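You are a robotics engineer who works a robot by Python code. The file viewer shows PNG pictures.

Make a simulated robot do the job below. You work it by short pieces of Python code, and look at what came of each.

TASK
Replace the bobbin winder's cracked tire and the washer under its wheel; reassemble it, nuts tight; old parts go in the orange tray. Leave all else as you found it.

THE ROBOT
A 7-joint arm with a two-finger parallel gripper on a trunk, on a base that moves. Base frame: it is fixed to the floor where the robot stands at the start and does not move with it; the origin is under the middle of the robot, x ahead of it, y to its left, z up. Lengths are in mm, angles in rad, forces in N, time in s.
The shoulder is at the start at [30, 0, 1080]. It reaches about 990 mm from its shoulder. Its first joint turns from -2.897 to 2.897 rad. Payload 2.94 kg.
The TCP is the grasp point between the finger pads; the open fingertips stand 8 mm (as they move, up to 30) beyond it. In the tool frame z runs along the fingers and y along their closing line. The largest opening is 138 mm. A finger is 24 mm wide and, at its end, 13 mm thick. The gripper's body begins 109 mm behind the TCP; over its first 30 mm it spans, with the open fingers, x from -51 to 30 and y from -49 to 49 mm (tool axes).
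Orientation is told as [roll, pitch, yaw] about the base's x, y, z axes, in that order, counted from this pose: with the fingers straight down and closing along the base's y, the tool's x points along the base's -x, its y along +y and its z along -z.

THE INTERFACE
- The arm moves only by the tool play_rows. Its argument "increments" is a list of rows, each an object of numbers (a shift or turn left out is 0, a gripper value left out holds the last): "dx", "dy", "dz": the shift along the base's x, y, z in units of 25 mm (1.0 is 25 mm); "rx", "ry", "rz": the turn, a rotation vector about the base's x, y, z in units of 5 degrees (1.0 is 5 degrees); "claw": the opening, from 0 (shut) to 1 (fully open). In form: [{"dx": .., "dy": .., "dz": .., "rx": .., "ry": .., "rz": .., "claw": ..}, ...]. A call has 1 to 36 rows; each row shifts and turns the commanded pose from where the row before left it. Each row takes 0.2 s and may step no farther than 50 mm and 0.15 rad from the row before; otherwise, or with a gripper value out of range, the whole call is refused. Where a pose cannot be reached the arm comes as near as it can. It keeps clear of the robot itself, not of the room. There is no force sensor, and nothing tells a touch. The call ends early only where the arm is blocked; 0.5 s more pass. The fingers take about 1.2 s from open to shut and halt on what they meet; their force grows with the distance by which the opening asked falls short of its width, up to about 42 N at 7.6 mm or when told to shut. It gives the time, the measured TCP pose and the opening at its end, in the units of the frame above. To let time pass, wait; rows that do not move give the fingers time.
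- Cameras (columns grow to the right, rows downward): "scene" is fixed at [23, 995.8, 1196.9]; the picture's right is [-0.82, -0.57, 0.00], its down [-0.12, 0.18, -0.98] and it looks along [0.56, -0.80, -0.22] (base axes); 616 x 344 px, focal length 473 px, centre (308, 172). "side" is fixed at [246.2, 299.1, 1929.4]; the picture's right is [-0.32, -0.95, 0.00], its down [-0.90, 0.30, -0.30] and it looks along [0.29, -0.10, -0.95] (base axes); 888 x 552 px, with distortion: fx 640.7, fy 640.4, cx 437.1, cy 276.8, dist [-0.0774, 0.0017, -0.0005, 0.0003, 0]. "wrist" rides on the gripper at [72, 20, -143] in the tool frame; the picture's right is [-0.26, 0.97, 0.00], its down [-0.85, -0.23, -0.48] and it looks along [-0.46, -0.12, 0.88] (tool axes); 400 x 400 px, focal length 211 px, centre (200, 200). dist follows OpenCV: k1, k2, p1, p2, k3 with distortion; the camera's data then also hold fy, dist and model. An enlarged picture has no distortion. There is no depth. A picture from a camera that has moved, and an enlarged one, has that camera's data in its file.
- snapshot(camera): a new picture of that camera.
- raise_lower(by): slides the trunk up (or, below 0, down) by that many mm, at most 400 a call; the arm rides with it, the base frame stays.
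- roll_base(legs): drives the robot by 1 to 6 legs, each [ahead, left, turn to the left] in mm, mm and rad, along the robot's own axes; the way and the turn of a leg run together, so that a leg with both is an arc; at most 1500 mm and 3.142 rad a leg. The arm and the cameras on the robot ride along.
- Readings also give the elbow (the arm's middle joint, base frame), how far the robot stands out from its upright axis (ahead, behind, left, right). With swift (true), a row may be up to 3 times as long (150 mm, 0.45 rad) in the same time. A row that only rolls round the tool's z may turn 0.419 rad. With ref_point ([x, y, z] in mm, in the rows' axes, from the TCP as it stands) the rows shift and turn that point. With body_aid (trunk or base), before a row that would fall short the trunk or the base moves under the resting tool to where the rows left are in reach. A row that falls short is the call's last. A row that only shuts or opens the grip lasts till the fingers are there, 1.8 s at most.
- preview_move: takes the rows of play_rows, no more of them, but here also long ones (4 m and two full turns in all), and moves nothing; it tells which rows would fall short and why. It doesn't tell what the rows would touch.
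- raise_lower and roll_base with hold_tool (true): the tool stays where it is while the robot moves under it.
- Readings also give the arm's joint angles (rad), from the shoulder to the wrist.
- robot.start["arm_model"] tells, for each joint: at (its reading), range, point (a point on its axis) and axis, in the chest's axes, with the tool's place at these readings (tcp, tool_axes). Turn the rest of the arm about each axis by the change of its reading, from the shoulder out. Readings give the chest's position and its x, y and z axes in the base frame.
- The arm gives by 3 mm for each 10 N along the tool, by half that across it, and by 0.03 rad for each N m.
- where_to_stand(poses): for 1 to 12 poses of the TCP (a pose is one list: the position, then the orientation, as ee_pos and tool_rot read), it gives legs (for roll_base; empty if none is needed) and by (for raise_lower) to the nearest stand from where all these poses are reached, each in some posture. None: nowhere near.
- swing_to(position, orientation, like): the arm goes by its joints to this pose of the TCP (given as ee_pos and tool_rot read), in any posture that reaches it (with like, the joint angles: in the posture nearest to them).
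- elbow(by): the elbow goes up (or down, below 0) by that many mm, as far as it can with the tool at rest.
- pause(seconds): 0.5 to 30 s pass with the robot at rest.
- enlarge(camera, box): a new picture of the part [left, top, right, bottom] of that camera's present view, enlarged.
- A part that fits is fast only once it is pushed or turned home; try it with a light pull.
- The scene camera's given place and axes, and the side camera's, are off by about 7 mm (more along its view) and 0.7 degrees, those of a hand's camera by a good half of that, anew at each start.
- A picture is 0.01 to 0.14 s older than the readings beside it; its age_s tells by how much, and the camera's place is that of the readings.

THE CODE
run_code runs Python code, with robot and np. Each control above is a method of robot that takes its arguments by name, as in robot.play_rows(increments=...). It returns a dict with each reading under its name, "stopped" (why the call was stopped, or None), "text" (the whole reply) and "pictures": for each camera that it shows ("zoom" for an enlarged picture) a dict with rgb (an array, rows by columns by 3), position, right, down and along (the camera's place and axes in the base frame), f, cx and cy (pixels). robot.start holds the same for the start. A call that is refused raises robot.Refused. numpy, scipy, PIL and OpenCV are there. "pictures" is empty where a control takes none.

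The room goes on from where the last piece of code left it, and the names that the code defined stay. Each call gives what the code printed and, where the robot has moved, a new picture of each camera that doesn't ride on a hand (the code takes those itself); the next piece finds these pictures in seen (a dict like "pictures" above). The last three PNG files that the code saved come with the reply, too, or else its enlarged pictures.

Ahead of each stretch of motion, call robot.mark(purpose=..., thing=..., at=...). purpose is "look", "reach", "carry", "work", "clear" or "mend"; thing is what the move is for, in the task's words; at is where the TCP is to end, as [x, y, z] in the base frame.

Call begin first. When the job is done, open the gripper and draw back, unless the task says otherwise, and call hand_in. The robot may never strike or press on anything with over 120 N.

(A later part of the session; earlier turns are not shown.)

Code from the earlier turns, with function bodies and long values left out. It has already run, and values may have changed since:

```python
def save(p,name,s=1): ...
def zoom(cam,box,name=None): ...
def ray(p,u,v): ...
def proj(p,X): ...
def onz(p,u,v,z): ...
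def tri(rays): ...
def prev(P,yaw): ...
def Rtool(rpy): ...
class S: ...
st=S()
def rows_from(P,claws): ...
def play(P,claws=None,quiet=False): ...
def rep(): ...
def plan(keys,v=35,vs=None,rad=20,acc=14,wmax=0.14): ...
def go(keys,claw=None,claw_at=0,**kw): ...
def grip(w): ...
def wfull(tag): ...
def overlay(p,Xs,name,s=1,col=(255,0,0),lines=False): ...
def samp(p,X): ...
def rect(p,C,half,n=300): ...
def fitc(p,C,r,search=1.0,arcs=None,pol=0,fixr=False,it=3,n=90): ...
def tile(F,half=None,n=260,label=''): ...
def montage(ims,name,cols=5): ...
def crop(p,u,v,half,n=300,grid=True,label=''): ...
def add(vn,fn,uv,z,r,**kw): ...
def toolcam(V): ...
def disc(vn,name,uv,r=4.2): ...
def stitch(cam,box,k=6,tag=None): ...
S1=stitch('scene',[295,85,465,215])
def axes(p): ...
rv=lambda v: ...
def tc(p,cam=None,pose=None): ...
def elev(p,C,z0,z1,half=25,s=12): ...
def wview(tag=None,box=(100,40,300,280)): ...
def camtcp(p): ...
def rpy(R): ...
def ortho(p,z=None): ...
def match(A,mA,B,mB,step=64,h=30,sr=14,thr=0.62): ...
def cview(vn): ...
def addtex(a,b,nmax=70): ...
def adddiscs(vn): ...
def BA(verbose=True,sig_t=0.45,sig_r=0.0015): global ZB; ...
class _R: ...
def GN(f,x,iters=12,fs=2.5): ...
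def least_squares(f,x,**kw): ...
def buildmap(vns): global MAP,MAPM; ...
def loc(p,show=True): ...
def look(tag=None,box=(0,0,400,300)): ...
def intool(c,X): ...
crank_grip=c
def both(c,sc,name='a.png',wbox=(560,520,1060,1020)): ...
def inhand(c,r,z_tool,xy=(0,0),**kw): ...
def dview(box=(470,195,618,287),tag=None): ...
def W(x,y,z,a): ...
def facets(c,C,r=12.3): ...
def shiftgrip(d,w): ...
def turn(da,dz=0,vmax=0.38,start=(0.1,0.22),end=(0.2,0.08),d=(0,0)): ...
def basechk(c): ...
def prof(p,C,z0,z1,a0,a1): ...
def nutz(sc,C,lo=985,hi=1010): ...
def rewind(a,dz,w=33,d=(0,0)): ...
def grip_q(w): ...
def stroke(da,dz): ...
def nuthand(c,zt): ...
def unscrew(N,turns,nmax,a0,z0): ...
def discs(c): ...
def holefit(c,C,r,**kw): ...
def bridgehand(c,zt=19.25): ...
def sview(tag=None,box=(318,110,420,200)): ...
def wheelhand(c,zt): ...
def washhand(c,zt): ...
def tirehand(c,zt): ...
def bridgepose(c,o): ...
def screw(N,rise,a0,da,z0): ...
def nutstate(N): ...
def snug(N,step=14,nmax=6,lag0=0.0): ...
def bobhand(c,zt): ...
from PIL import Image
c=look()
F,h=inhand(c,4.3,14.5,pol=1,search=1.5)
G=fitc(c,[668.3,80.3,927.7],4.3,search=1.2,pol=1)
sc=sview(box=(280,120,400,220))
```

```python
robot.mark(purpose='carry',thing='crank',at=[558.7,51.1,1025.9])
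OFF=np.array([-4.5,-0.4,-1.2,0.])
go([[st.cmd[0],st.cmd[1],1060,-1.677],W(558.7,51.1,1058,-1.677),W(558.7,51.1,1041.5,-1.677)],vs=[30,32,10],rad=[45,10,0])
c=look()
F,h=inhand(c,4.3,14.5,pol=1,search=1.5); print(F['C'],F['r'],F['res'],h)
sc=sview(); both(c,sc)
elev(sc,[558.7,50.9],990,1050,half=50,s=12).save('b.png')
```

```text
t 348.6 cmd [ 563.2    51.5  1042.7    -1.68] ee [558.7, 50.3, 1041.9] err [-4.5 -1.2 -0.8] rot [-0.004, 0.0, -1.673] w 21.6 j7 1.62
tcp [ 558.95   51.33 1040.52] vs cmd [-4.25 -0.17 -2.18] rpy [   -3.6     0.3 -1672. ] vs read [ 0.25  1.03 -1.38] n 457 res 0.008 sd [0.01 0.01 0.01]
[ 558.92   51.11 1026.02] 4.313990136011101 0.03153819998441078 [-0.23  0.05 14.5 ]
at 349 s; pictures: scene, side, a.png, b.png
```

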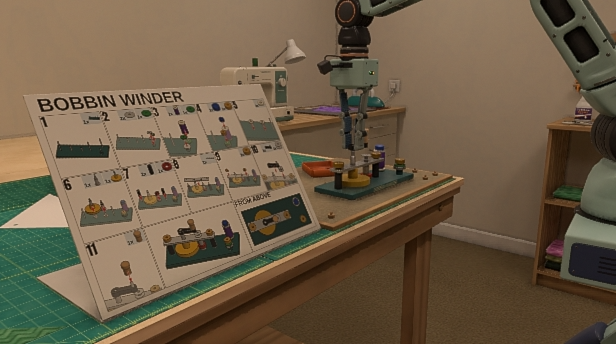

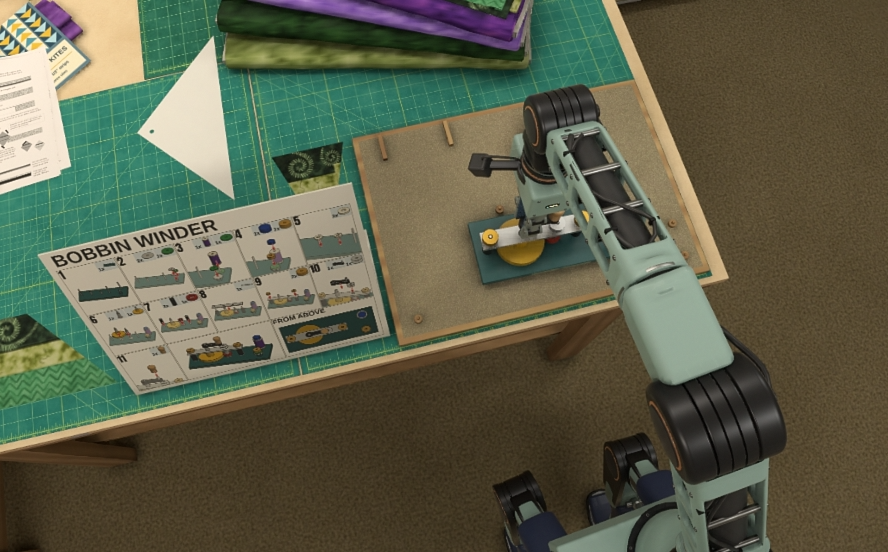

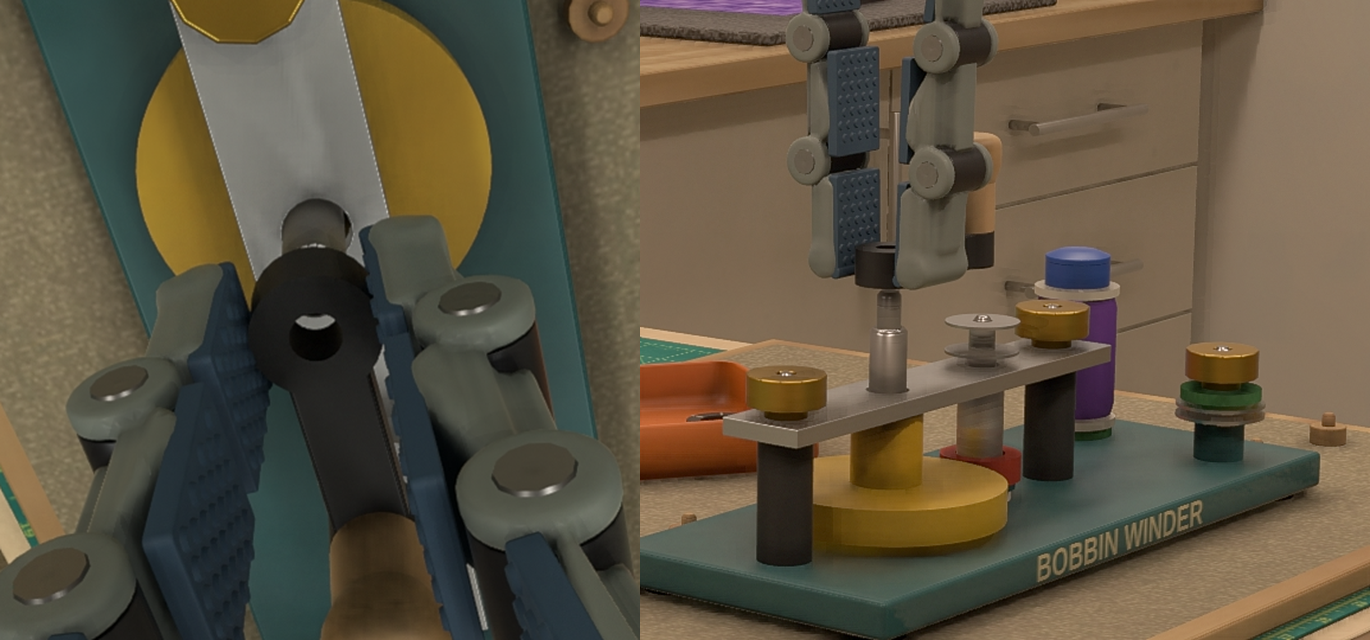

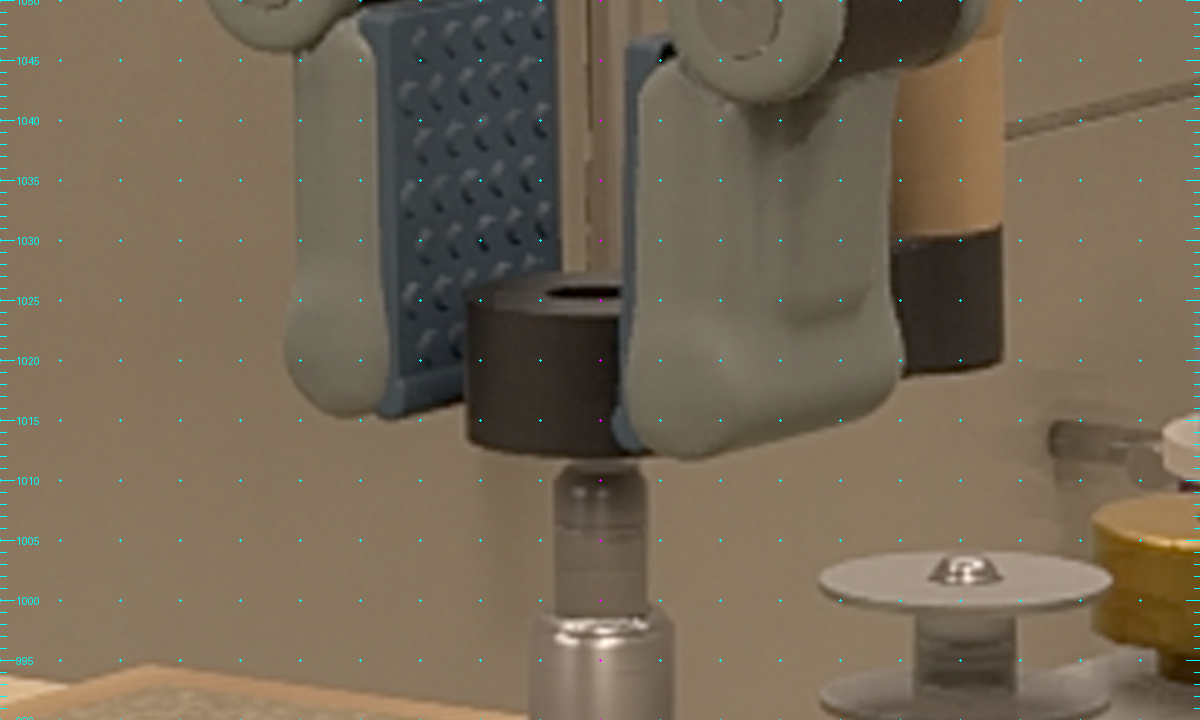

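```python
go([[563.15,51.55,1026.5,-1.677]],v=4)
c=look()
F,h=inhand(c,4.3,14.5,pol=0,search=1.0); print(F['C'],F['r'],F['res'],h)
sc=sview(); both(c,sc)
montage([elev(sc,[558.7,50.9],935,1050,half=50,s=8),elev(tc(S1),[558.7,50.9],935,1050,half=50,s=8)],'b.png')
```

```text
t 349.8 cmd [ 563.15   51.55 1026.5    -1.68] ee [560.8, 50.7, 1027.1] err [-2.35 -0.85  0.6 ] rot [-0.002, 0.0, -1.673] w 21.6 j7 1.614
tcp [ 559.27   50.9  1026.68] vs cmd [-3.88 -0.65  0.18] rpy [   -2.      0.8 -1672. ] vs read [-1.53  0.2  -0.42] n 405 res 0.007 sd [0.01 0.01 0.01]
[ 559.27   50.37 1012.18] 4.057916061509263 0.10844663342891556 [-0.55  0.08 14.5 ]
at 350 s; pictures: scene, side, a.png, b.png
```

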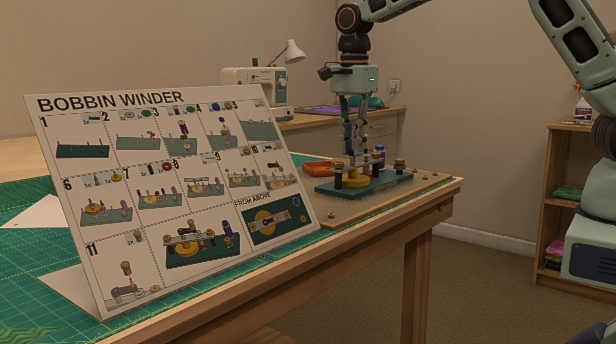

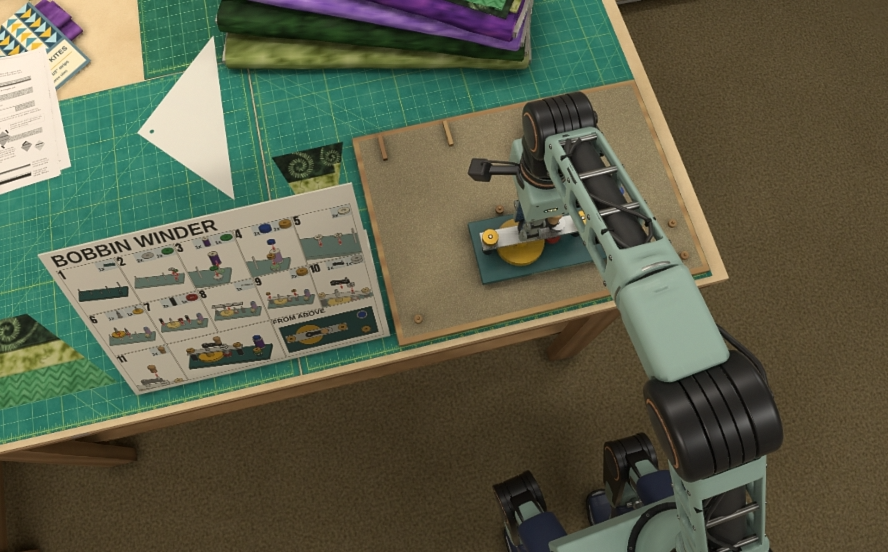

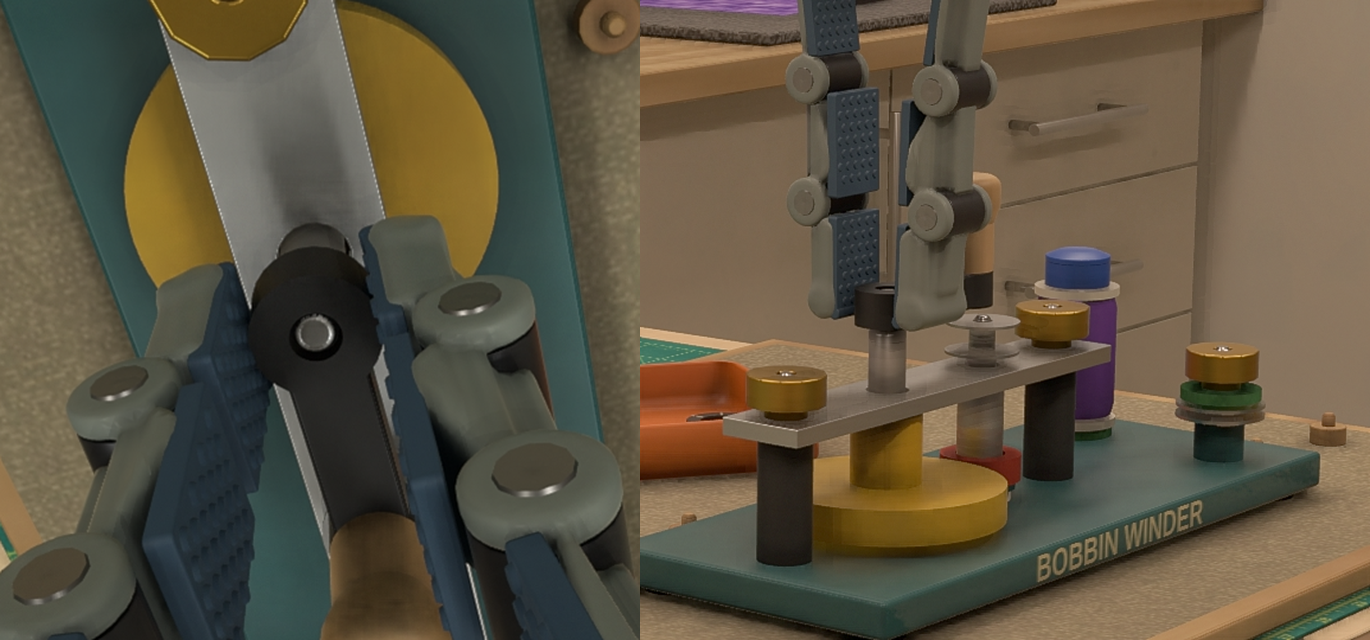

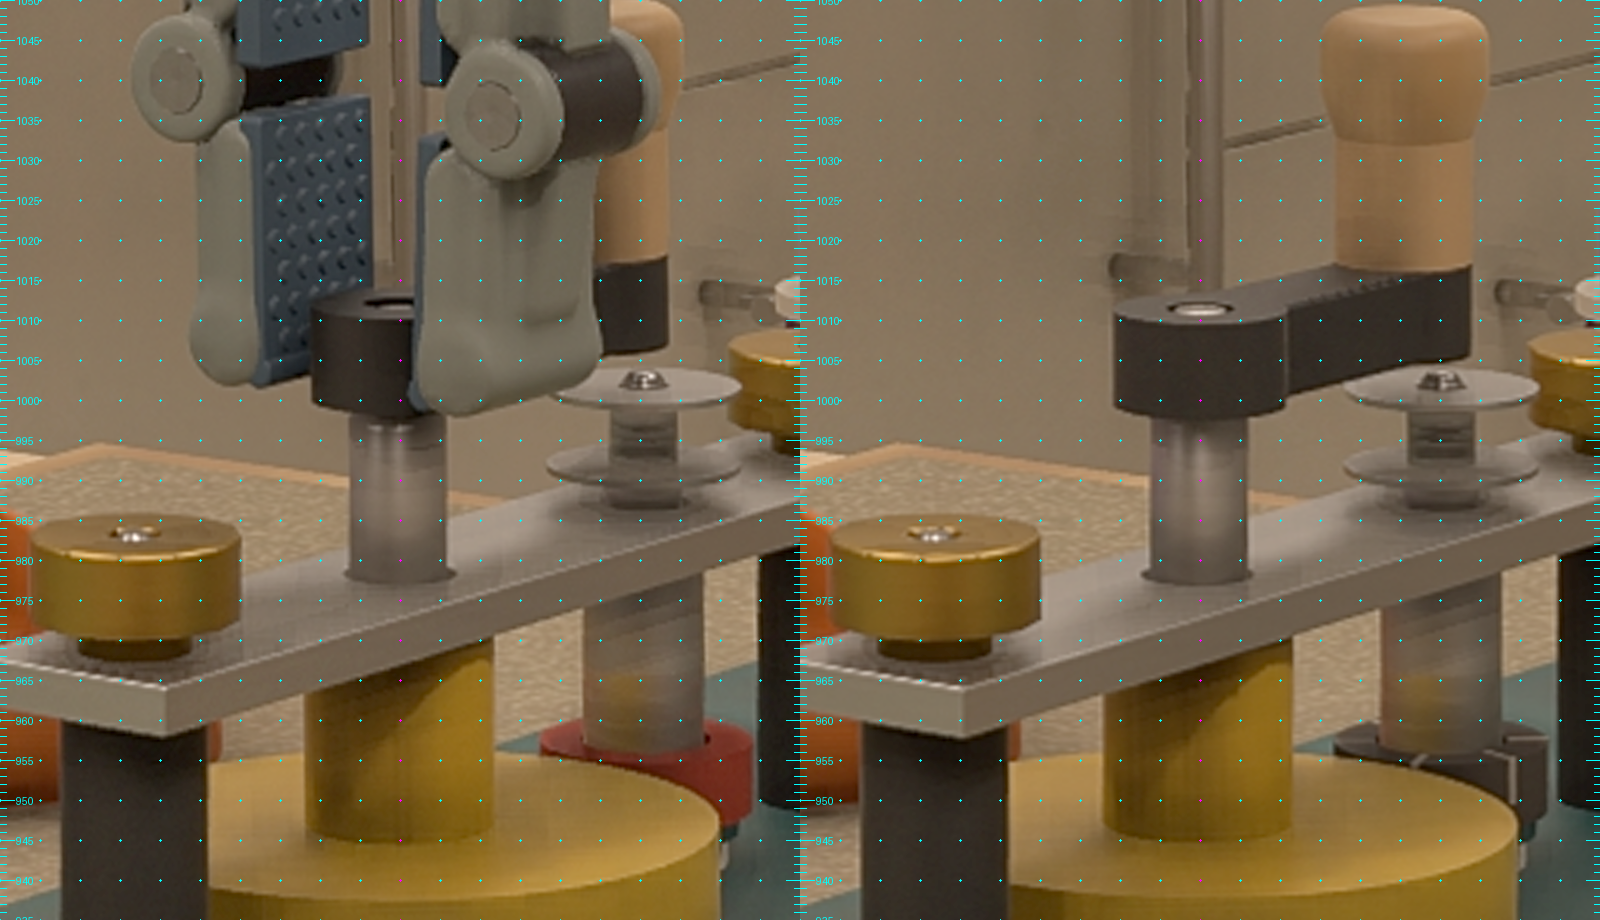

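```python
robot.mark(purpose='work',thing='crank',at=[559.1,50.8,1025.8])
play([[563.1,51.55,1024.5,-1.677],[563.05,51.55,1022.5,-1.677],[563.05,51.55,1022.0,-1.677]])
c=look()
F,h=inhand(c,4.3,14.5,pol=1,search=0.6); print(F['C'],F['r'],F['res'],h)
Fs=fitc(c,[559,50.6,1011.2],2.35,search=0.7); print('tip',Fs['C'],Fs['r'])
sc=sview(); both(c,sc)
montage([elev(sc,[558.7,50.9],985,1025,half=20,s=20),elev(tc(S1),[558.7,50.9],985,1025,half=20,s=20)],'b.png')
```

```text
t 350.6 cmd [ 563.05   51.55 1022.     -1.68] ee [559.5, 50.7, 1026.5] err [-3.55 -0.85  4.5 ] rot [0.004, 0.003, -1.673] w 21.6 j7 1.613
tcp [ 558.73   50.8  1025.72] vs cmd [-4.32 -0.75  3.72] rpy [    2.8     3.5 -1671.9] vs read [-0.77  0.1  -0.78] n 410 res 0.008 sd [0.01 0.01 0.01]
[ 558.82   50.62 1011.22] 4.314347201865059 0.002180351716208204 [-0.22  0.07 14.5 ]
tip [ 558.83   50.46 1011.2 ] 2.893591686524563
at 351 s; pictures: scene, side, a.png, b.png
```

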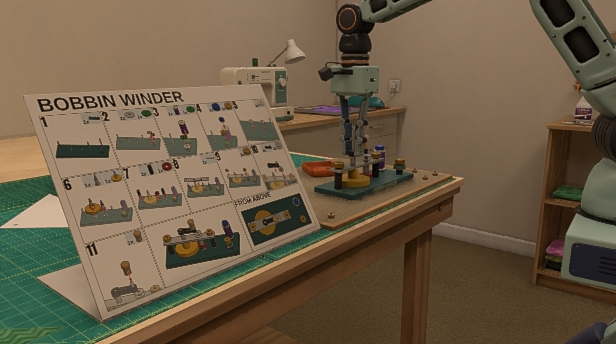

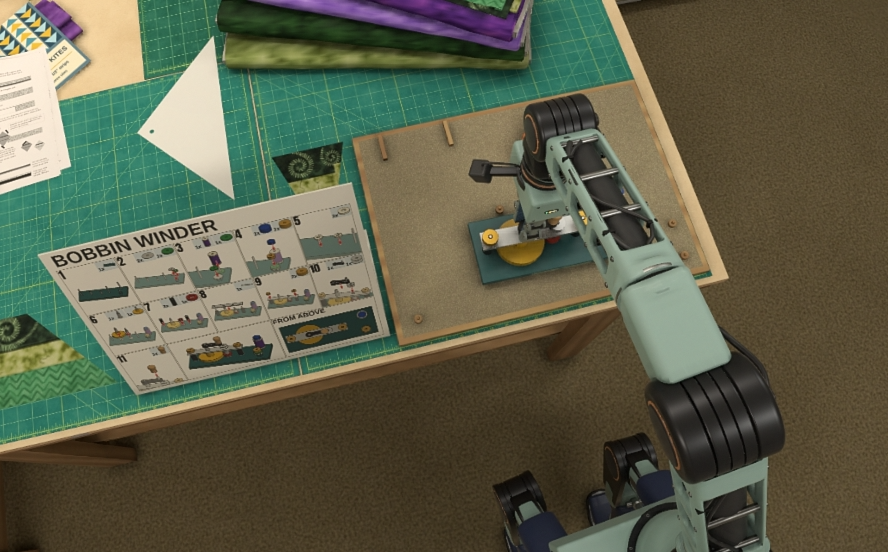

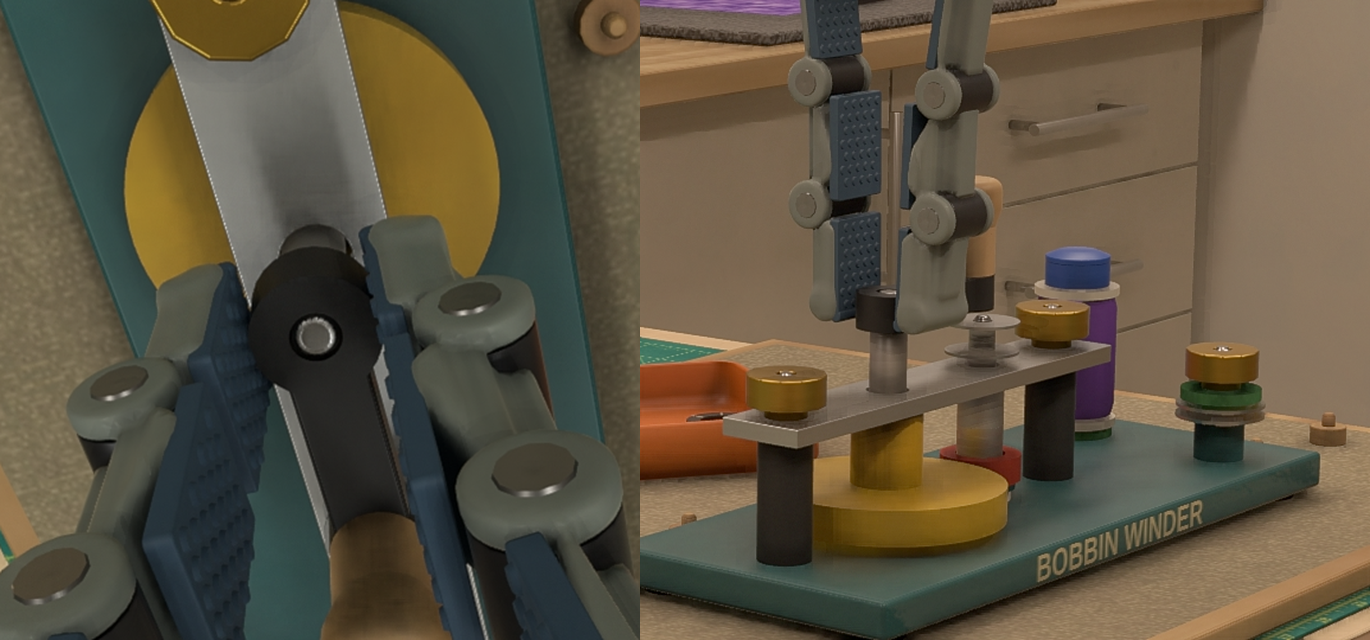

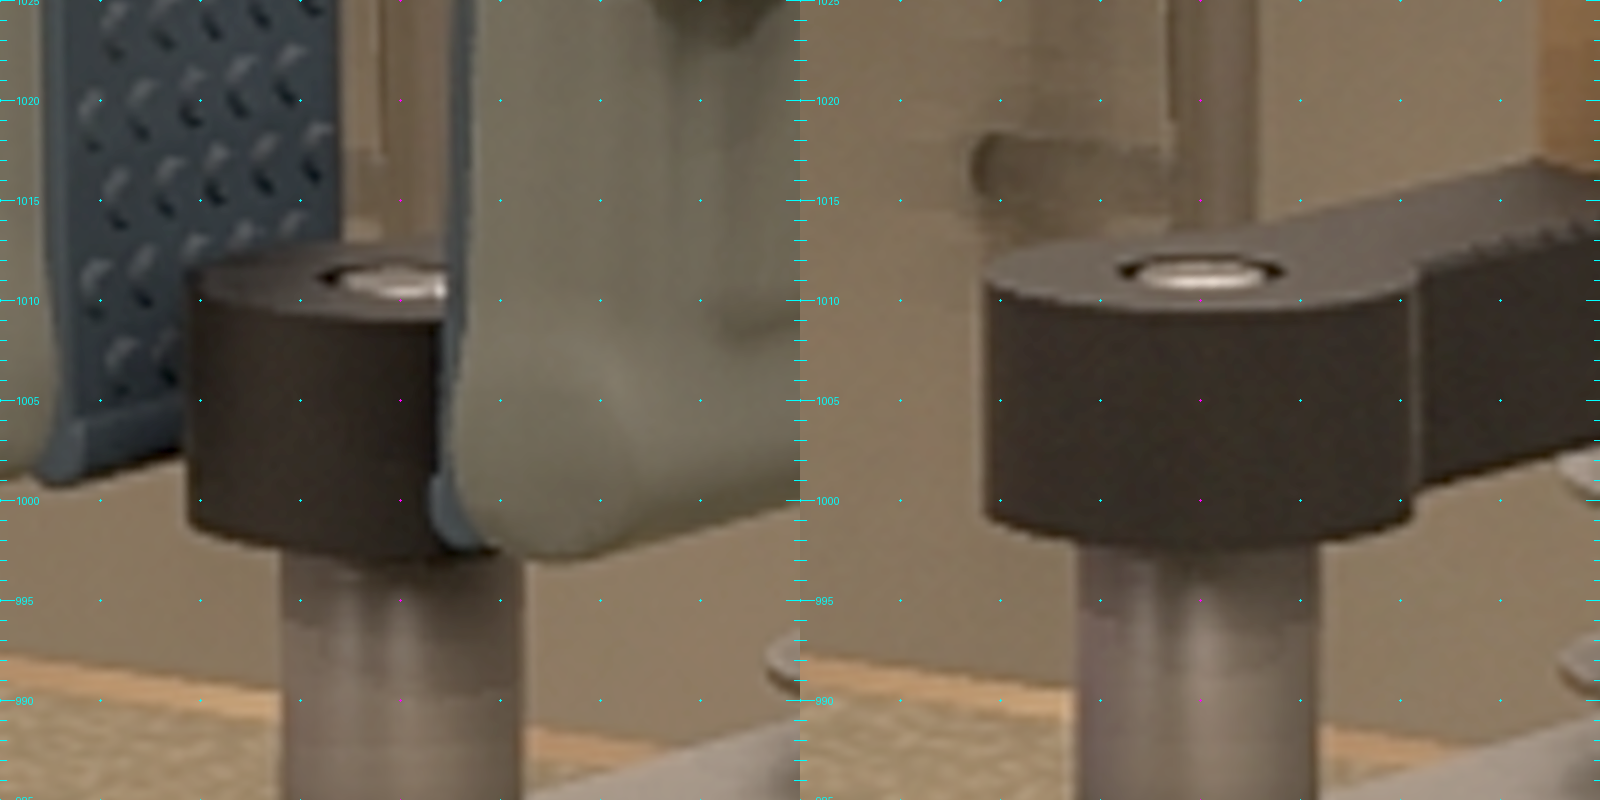

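```python
scp=sc;cp=c
play([[563.1,51.5,1025.0,-1.677],[563.2,51.45,1028.0,-1.677],[563.2,51.45,1030.0,-1.677]])
c=look()
F,h=inhand(c,4.3,14.5,pol=1,search=0.6); print(F['C'],F['r'],F['res'],h)
sc=sview(); both(c,sc)
montage([elev(sc,[558.7,50.9],925,1020,half=40,s=10),elev(scp,[558.7,50.9],925,1020,half=40,s=10)],'b.png')
```

```text
t 351.6 cmd [ 563.2    51.45 1030.     -1.68] ee [560.4, 50.2, 1027.3] err [-2.8  -1.25 -2.7 ] rot [-0.004, -0.001, -1.673] w 21.6 j7 1.614
tcp [ 559.19   51.08 1026.85] vs cmd [-4.01 -0.37 -3.15] rpy [   -3.3     0.4 -1672. ] vs read [-1.21  0.88 -0.45] n 420 res 0.008 sd [0.01 0.01 0.01]
[ 559.18   50.87 1012.35] 4.321969252974275 0.002235927199810825 [-0.22  0.07 14.5 ]
at 352 s; pictures: scene, side, a.png, b.png
```

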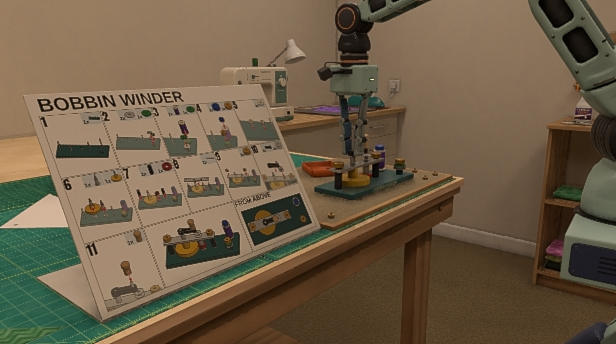

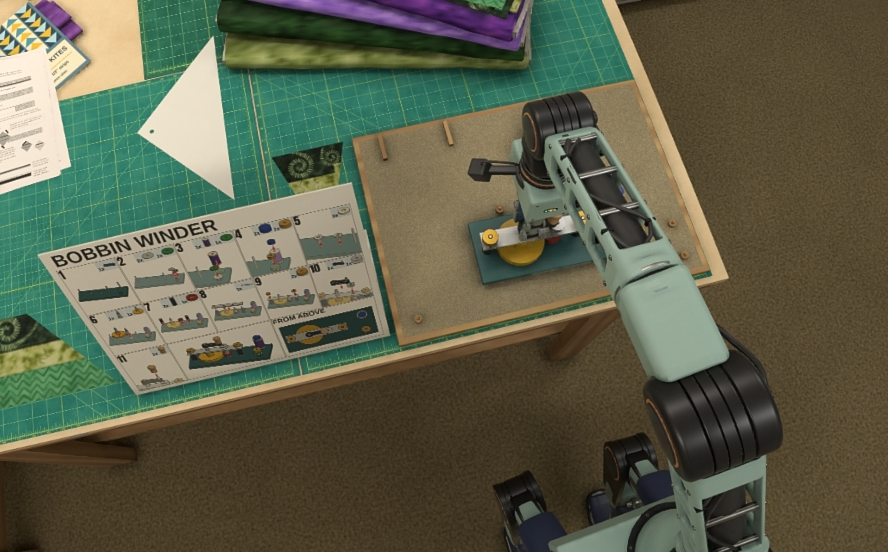

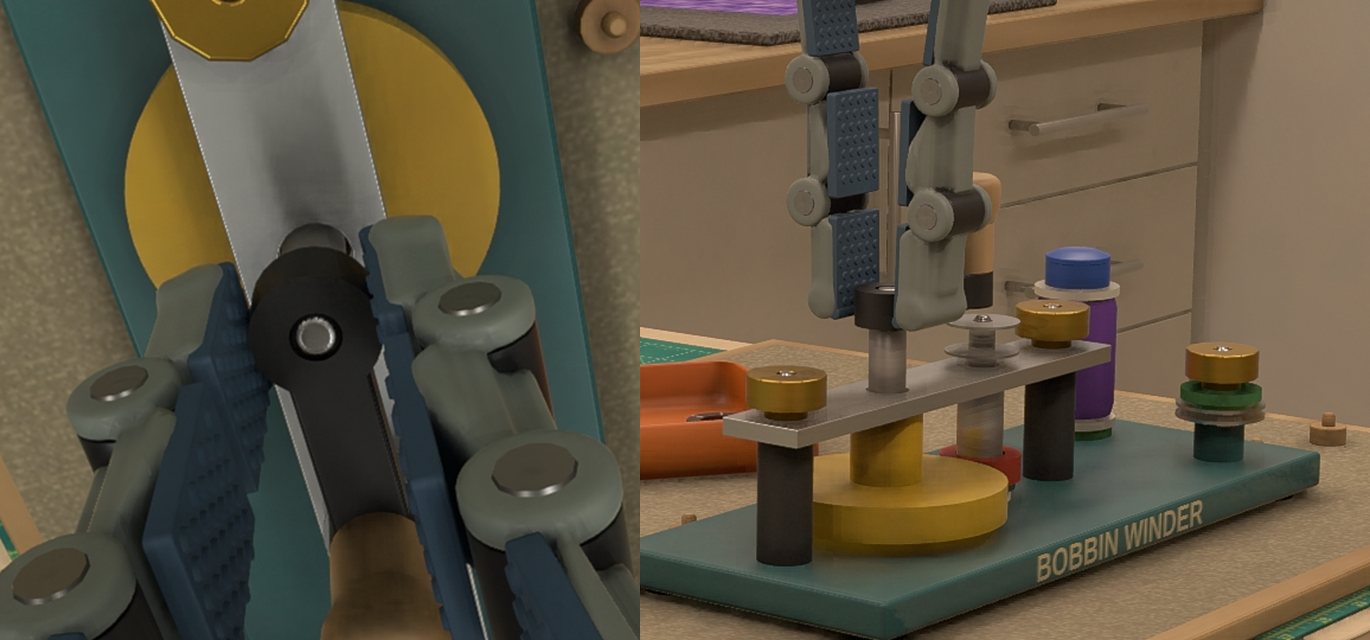

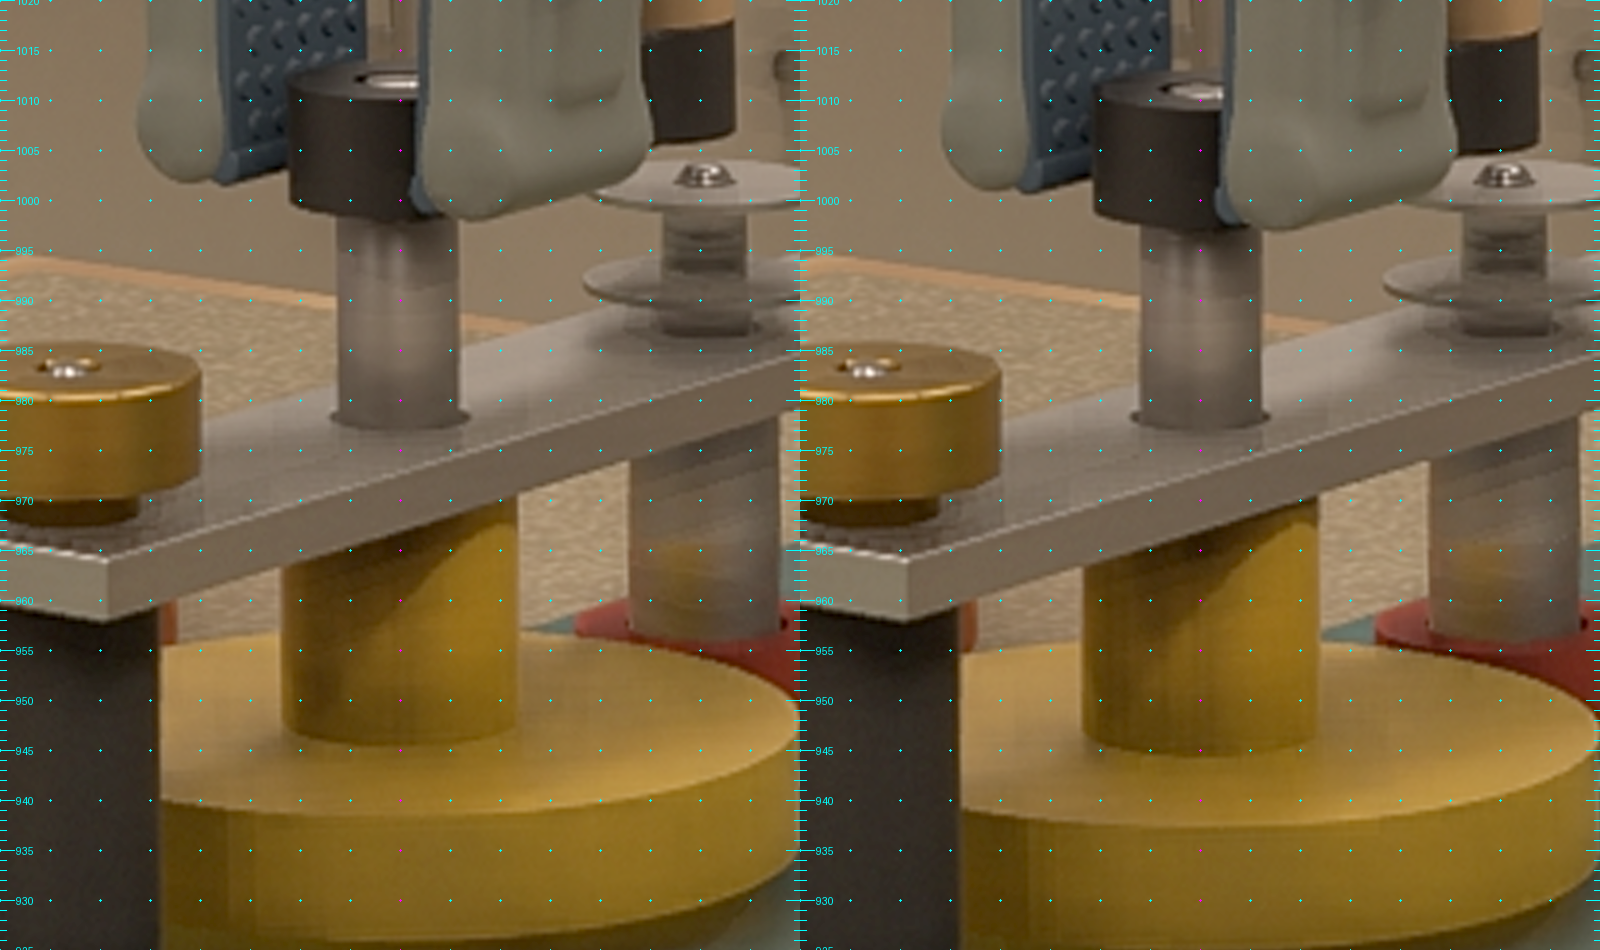

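```python
play([[563.15,51.4,1028.0,-1.677],[563.15,51.4,1026.3,-1.677]])
robot.mark(purpose='clear',thing='crank',at=[559,51,1130])
grip(42)
c=look()
F=fitc(c,[559,50.6,1011.4],4.3,search=0.7,pol=1); print(F['C'],F['r'])
sc=sview(); both(c,sc)
montage([elev(sc,[553.5,-4],925,1020,half=40,s=10),elev(tc(S1),[553.5,-4],925,1020,half=40,s=10)],'b.png')
```

```text
t 352.1 cmd [ 563.15   51.4  1026.3    -1.68] ee [560.8, 50.6, 1026.8] err [-2.35 -0.8   0.5 ] rot [-0.002, -0.001, -1.673] w 21.6 j7 1.614
t 352.9 cmd [ 563.15   51.4  1026.3    -1.68] ee [560.0, 51.2, 1025.1] err [-3.15 -0.2  -1.2 ] rot [-0.002, -0.001, -1.673] w 41.6 j7 1.614
tcp [ 559.13   50.92 1024.29] vs cmd [-4.02 -0.48 -2.01] rpy [   -3.1     0.6 -1672. ] vs read [-0.87 -0.28 -0.81] n 378 res 0.008 sd [0.01 0.01 0.01]
[ 558.76   50.19 1011.4 ] 4.304921926281893
at 353 s; pictures: scene, side, a.png, b.png
```

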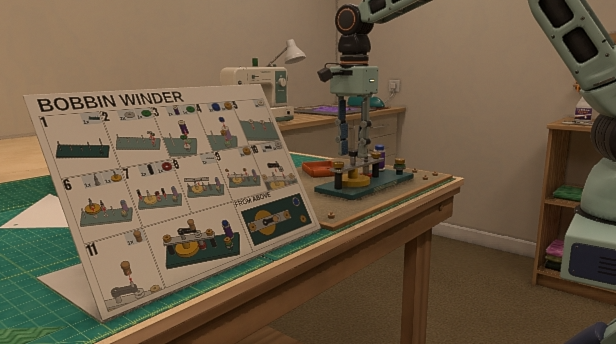

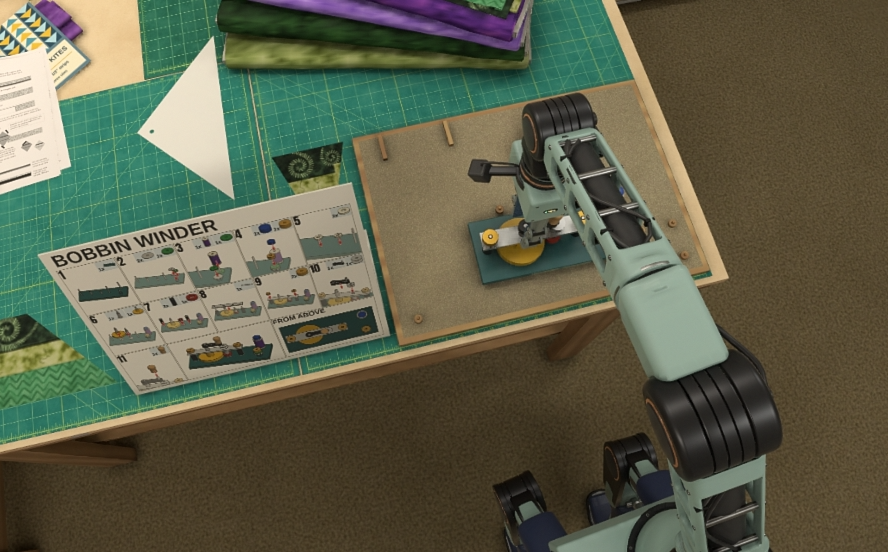

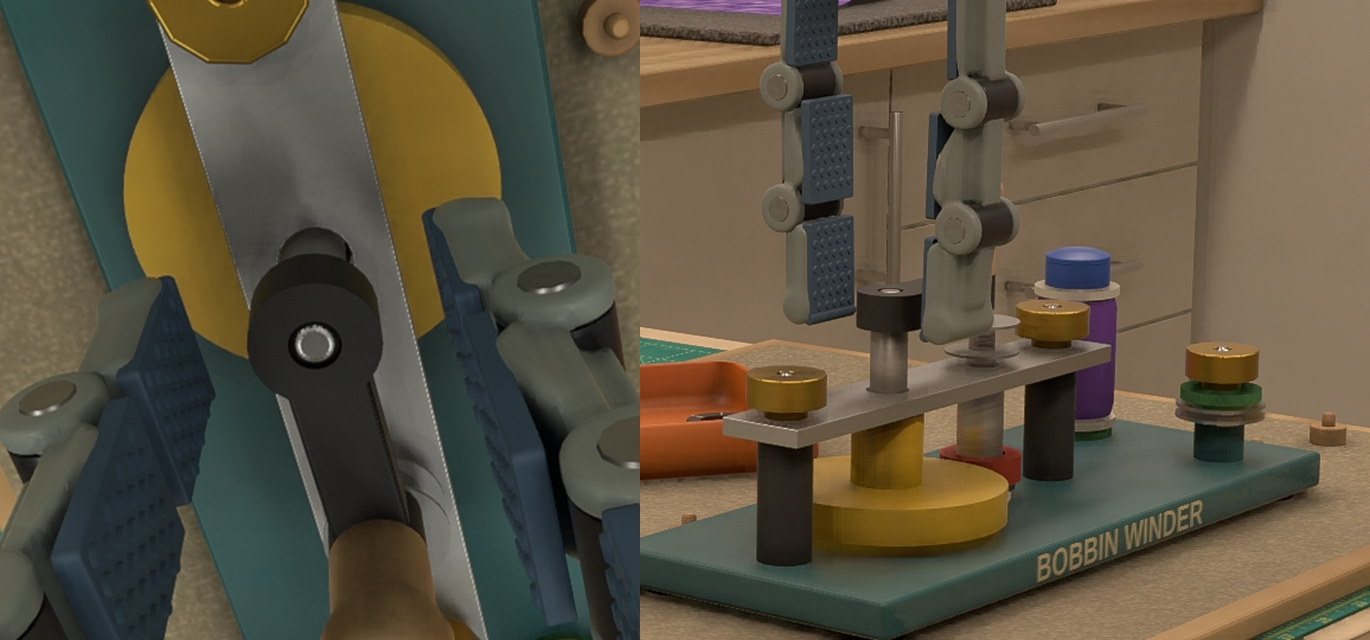

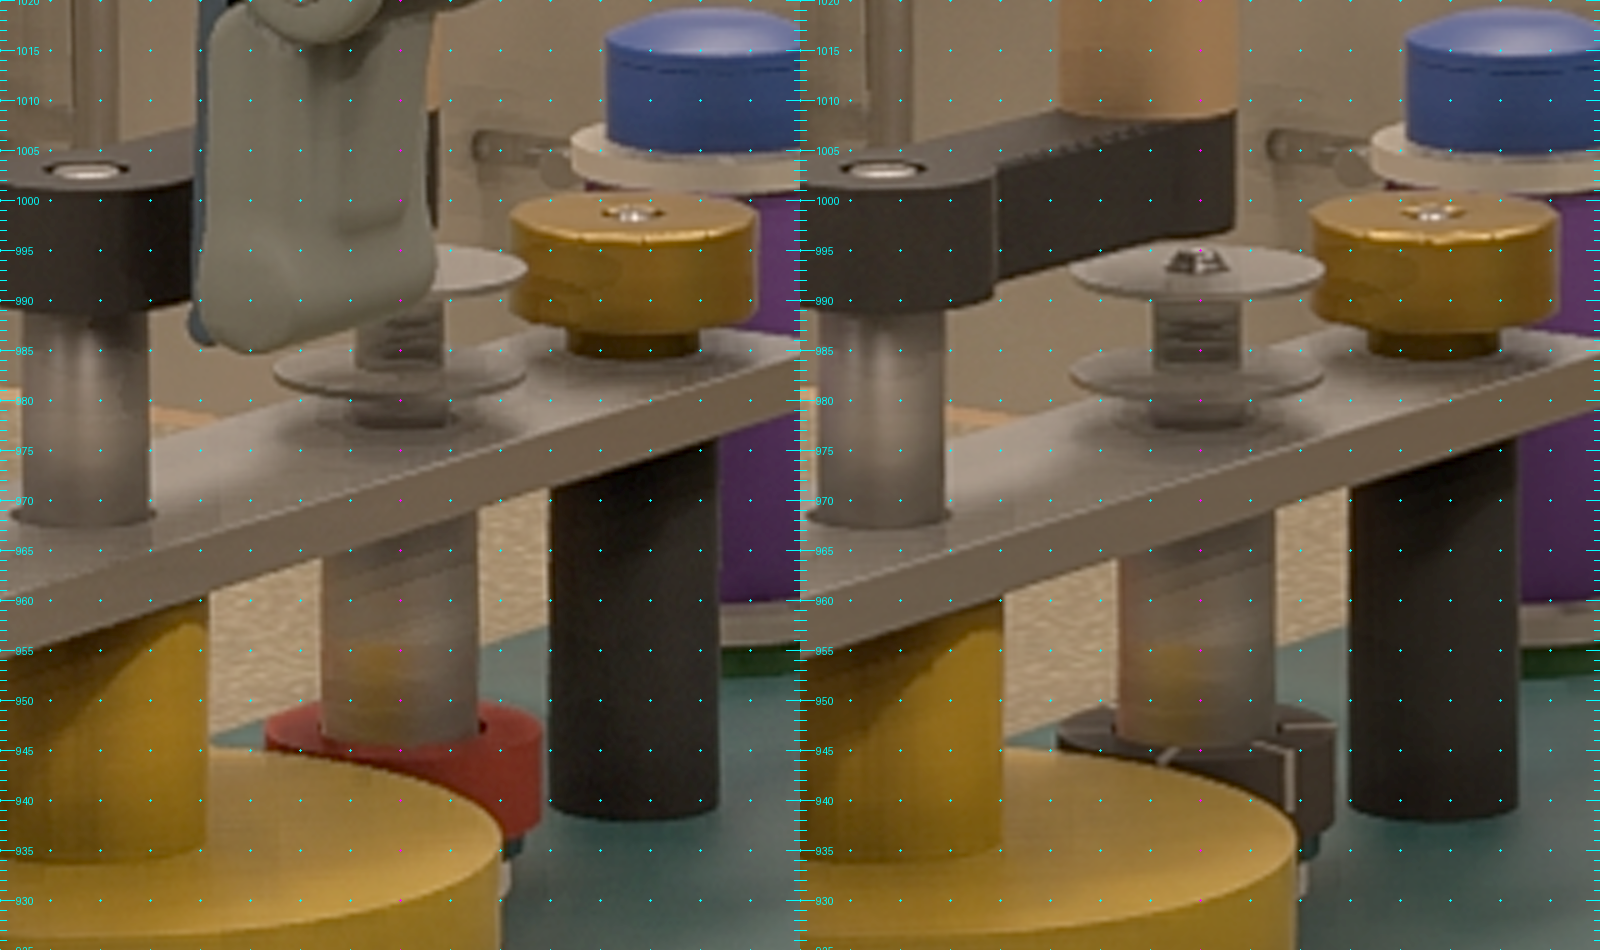

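```python
go([[563.15,51.4,1095,-1.677],[520,45,1170,-1.677]],vs=[26,32],rad=[25,0],claw=138,claw_at=0.3)
c=look(box=(0,0,400,400))
basechk(c)
Image.fromarray(c['rgb']).resize((1100,1100),Image.LANCZOS).save('a.png')
sc=sview()
montage([elev(sc,[553.5,-4],900,1060,half=130,s=5),elev(tc(S1),[553.5,-4],900,1060,half=130,s=5)],'b.png',cols=1)
montage([elev(sc,[553.5,-4],925,1055,half=45,s=9),elev(tc(S1),[553.5,-4],925,1055,half=45,s=9)],'c.png')
```

```text
t 354.9 cmd [ 520.     45.   1170.     -1.68] ee [515.9, 44.8, 1169.9] err [-4.1 -0.2 -0.1] rot [0.005, 0.001, -1.673] w 137.9 j7 1.662
tcp [ 514.6    45.08 1168.24] vs cmd [-5.4   0.08 -1.76] rpy [    4.7     1.3 -1672. ] vs read [-1.3   0.28 -1.66] n 479 res 0.008 sd [0.01 0.01 0.01]
nutL [ 0.13 -0.04  0.  ] r 2.06 e 0.00
nutT [-0.18 -0.25  0.  ] r 1.97 e 0.07
nutR [ 0.06 -0.11  0.  ] r 2.08 e 0.01
at 355 s; pictures: scene, side, a.png, b.png, c.png
```

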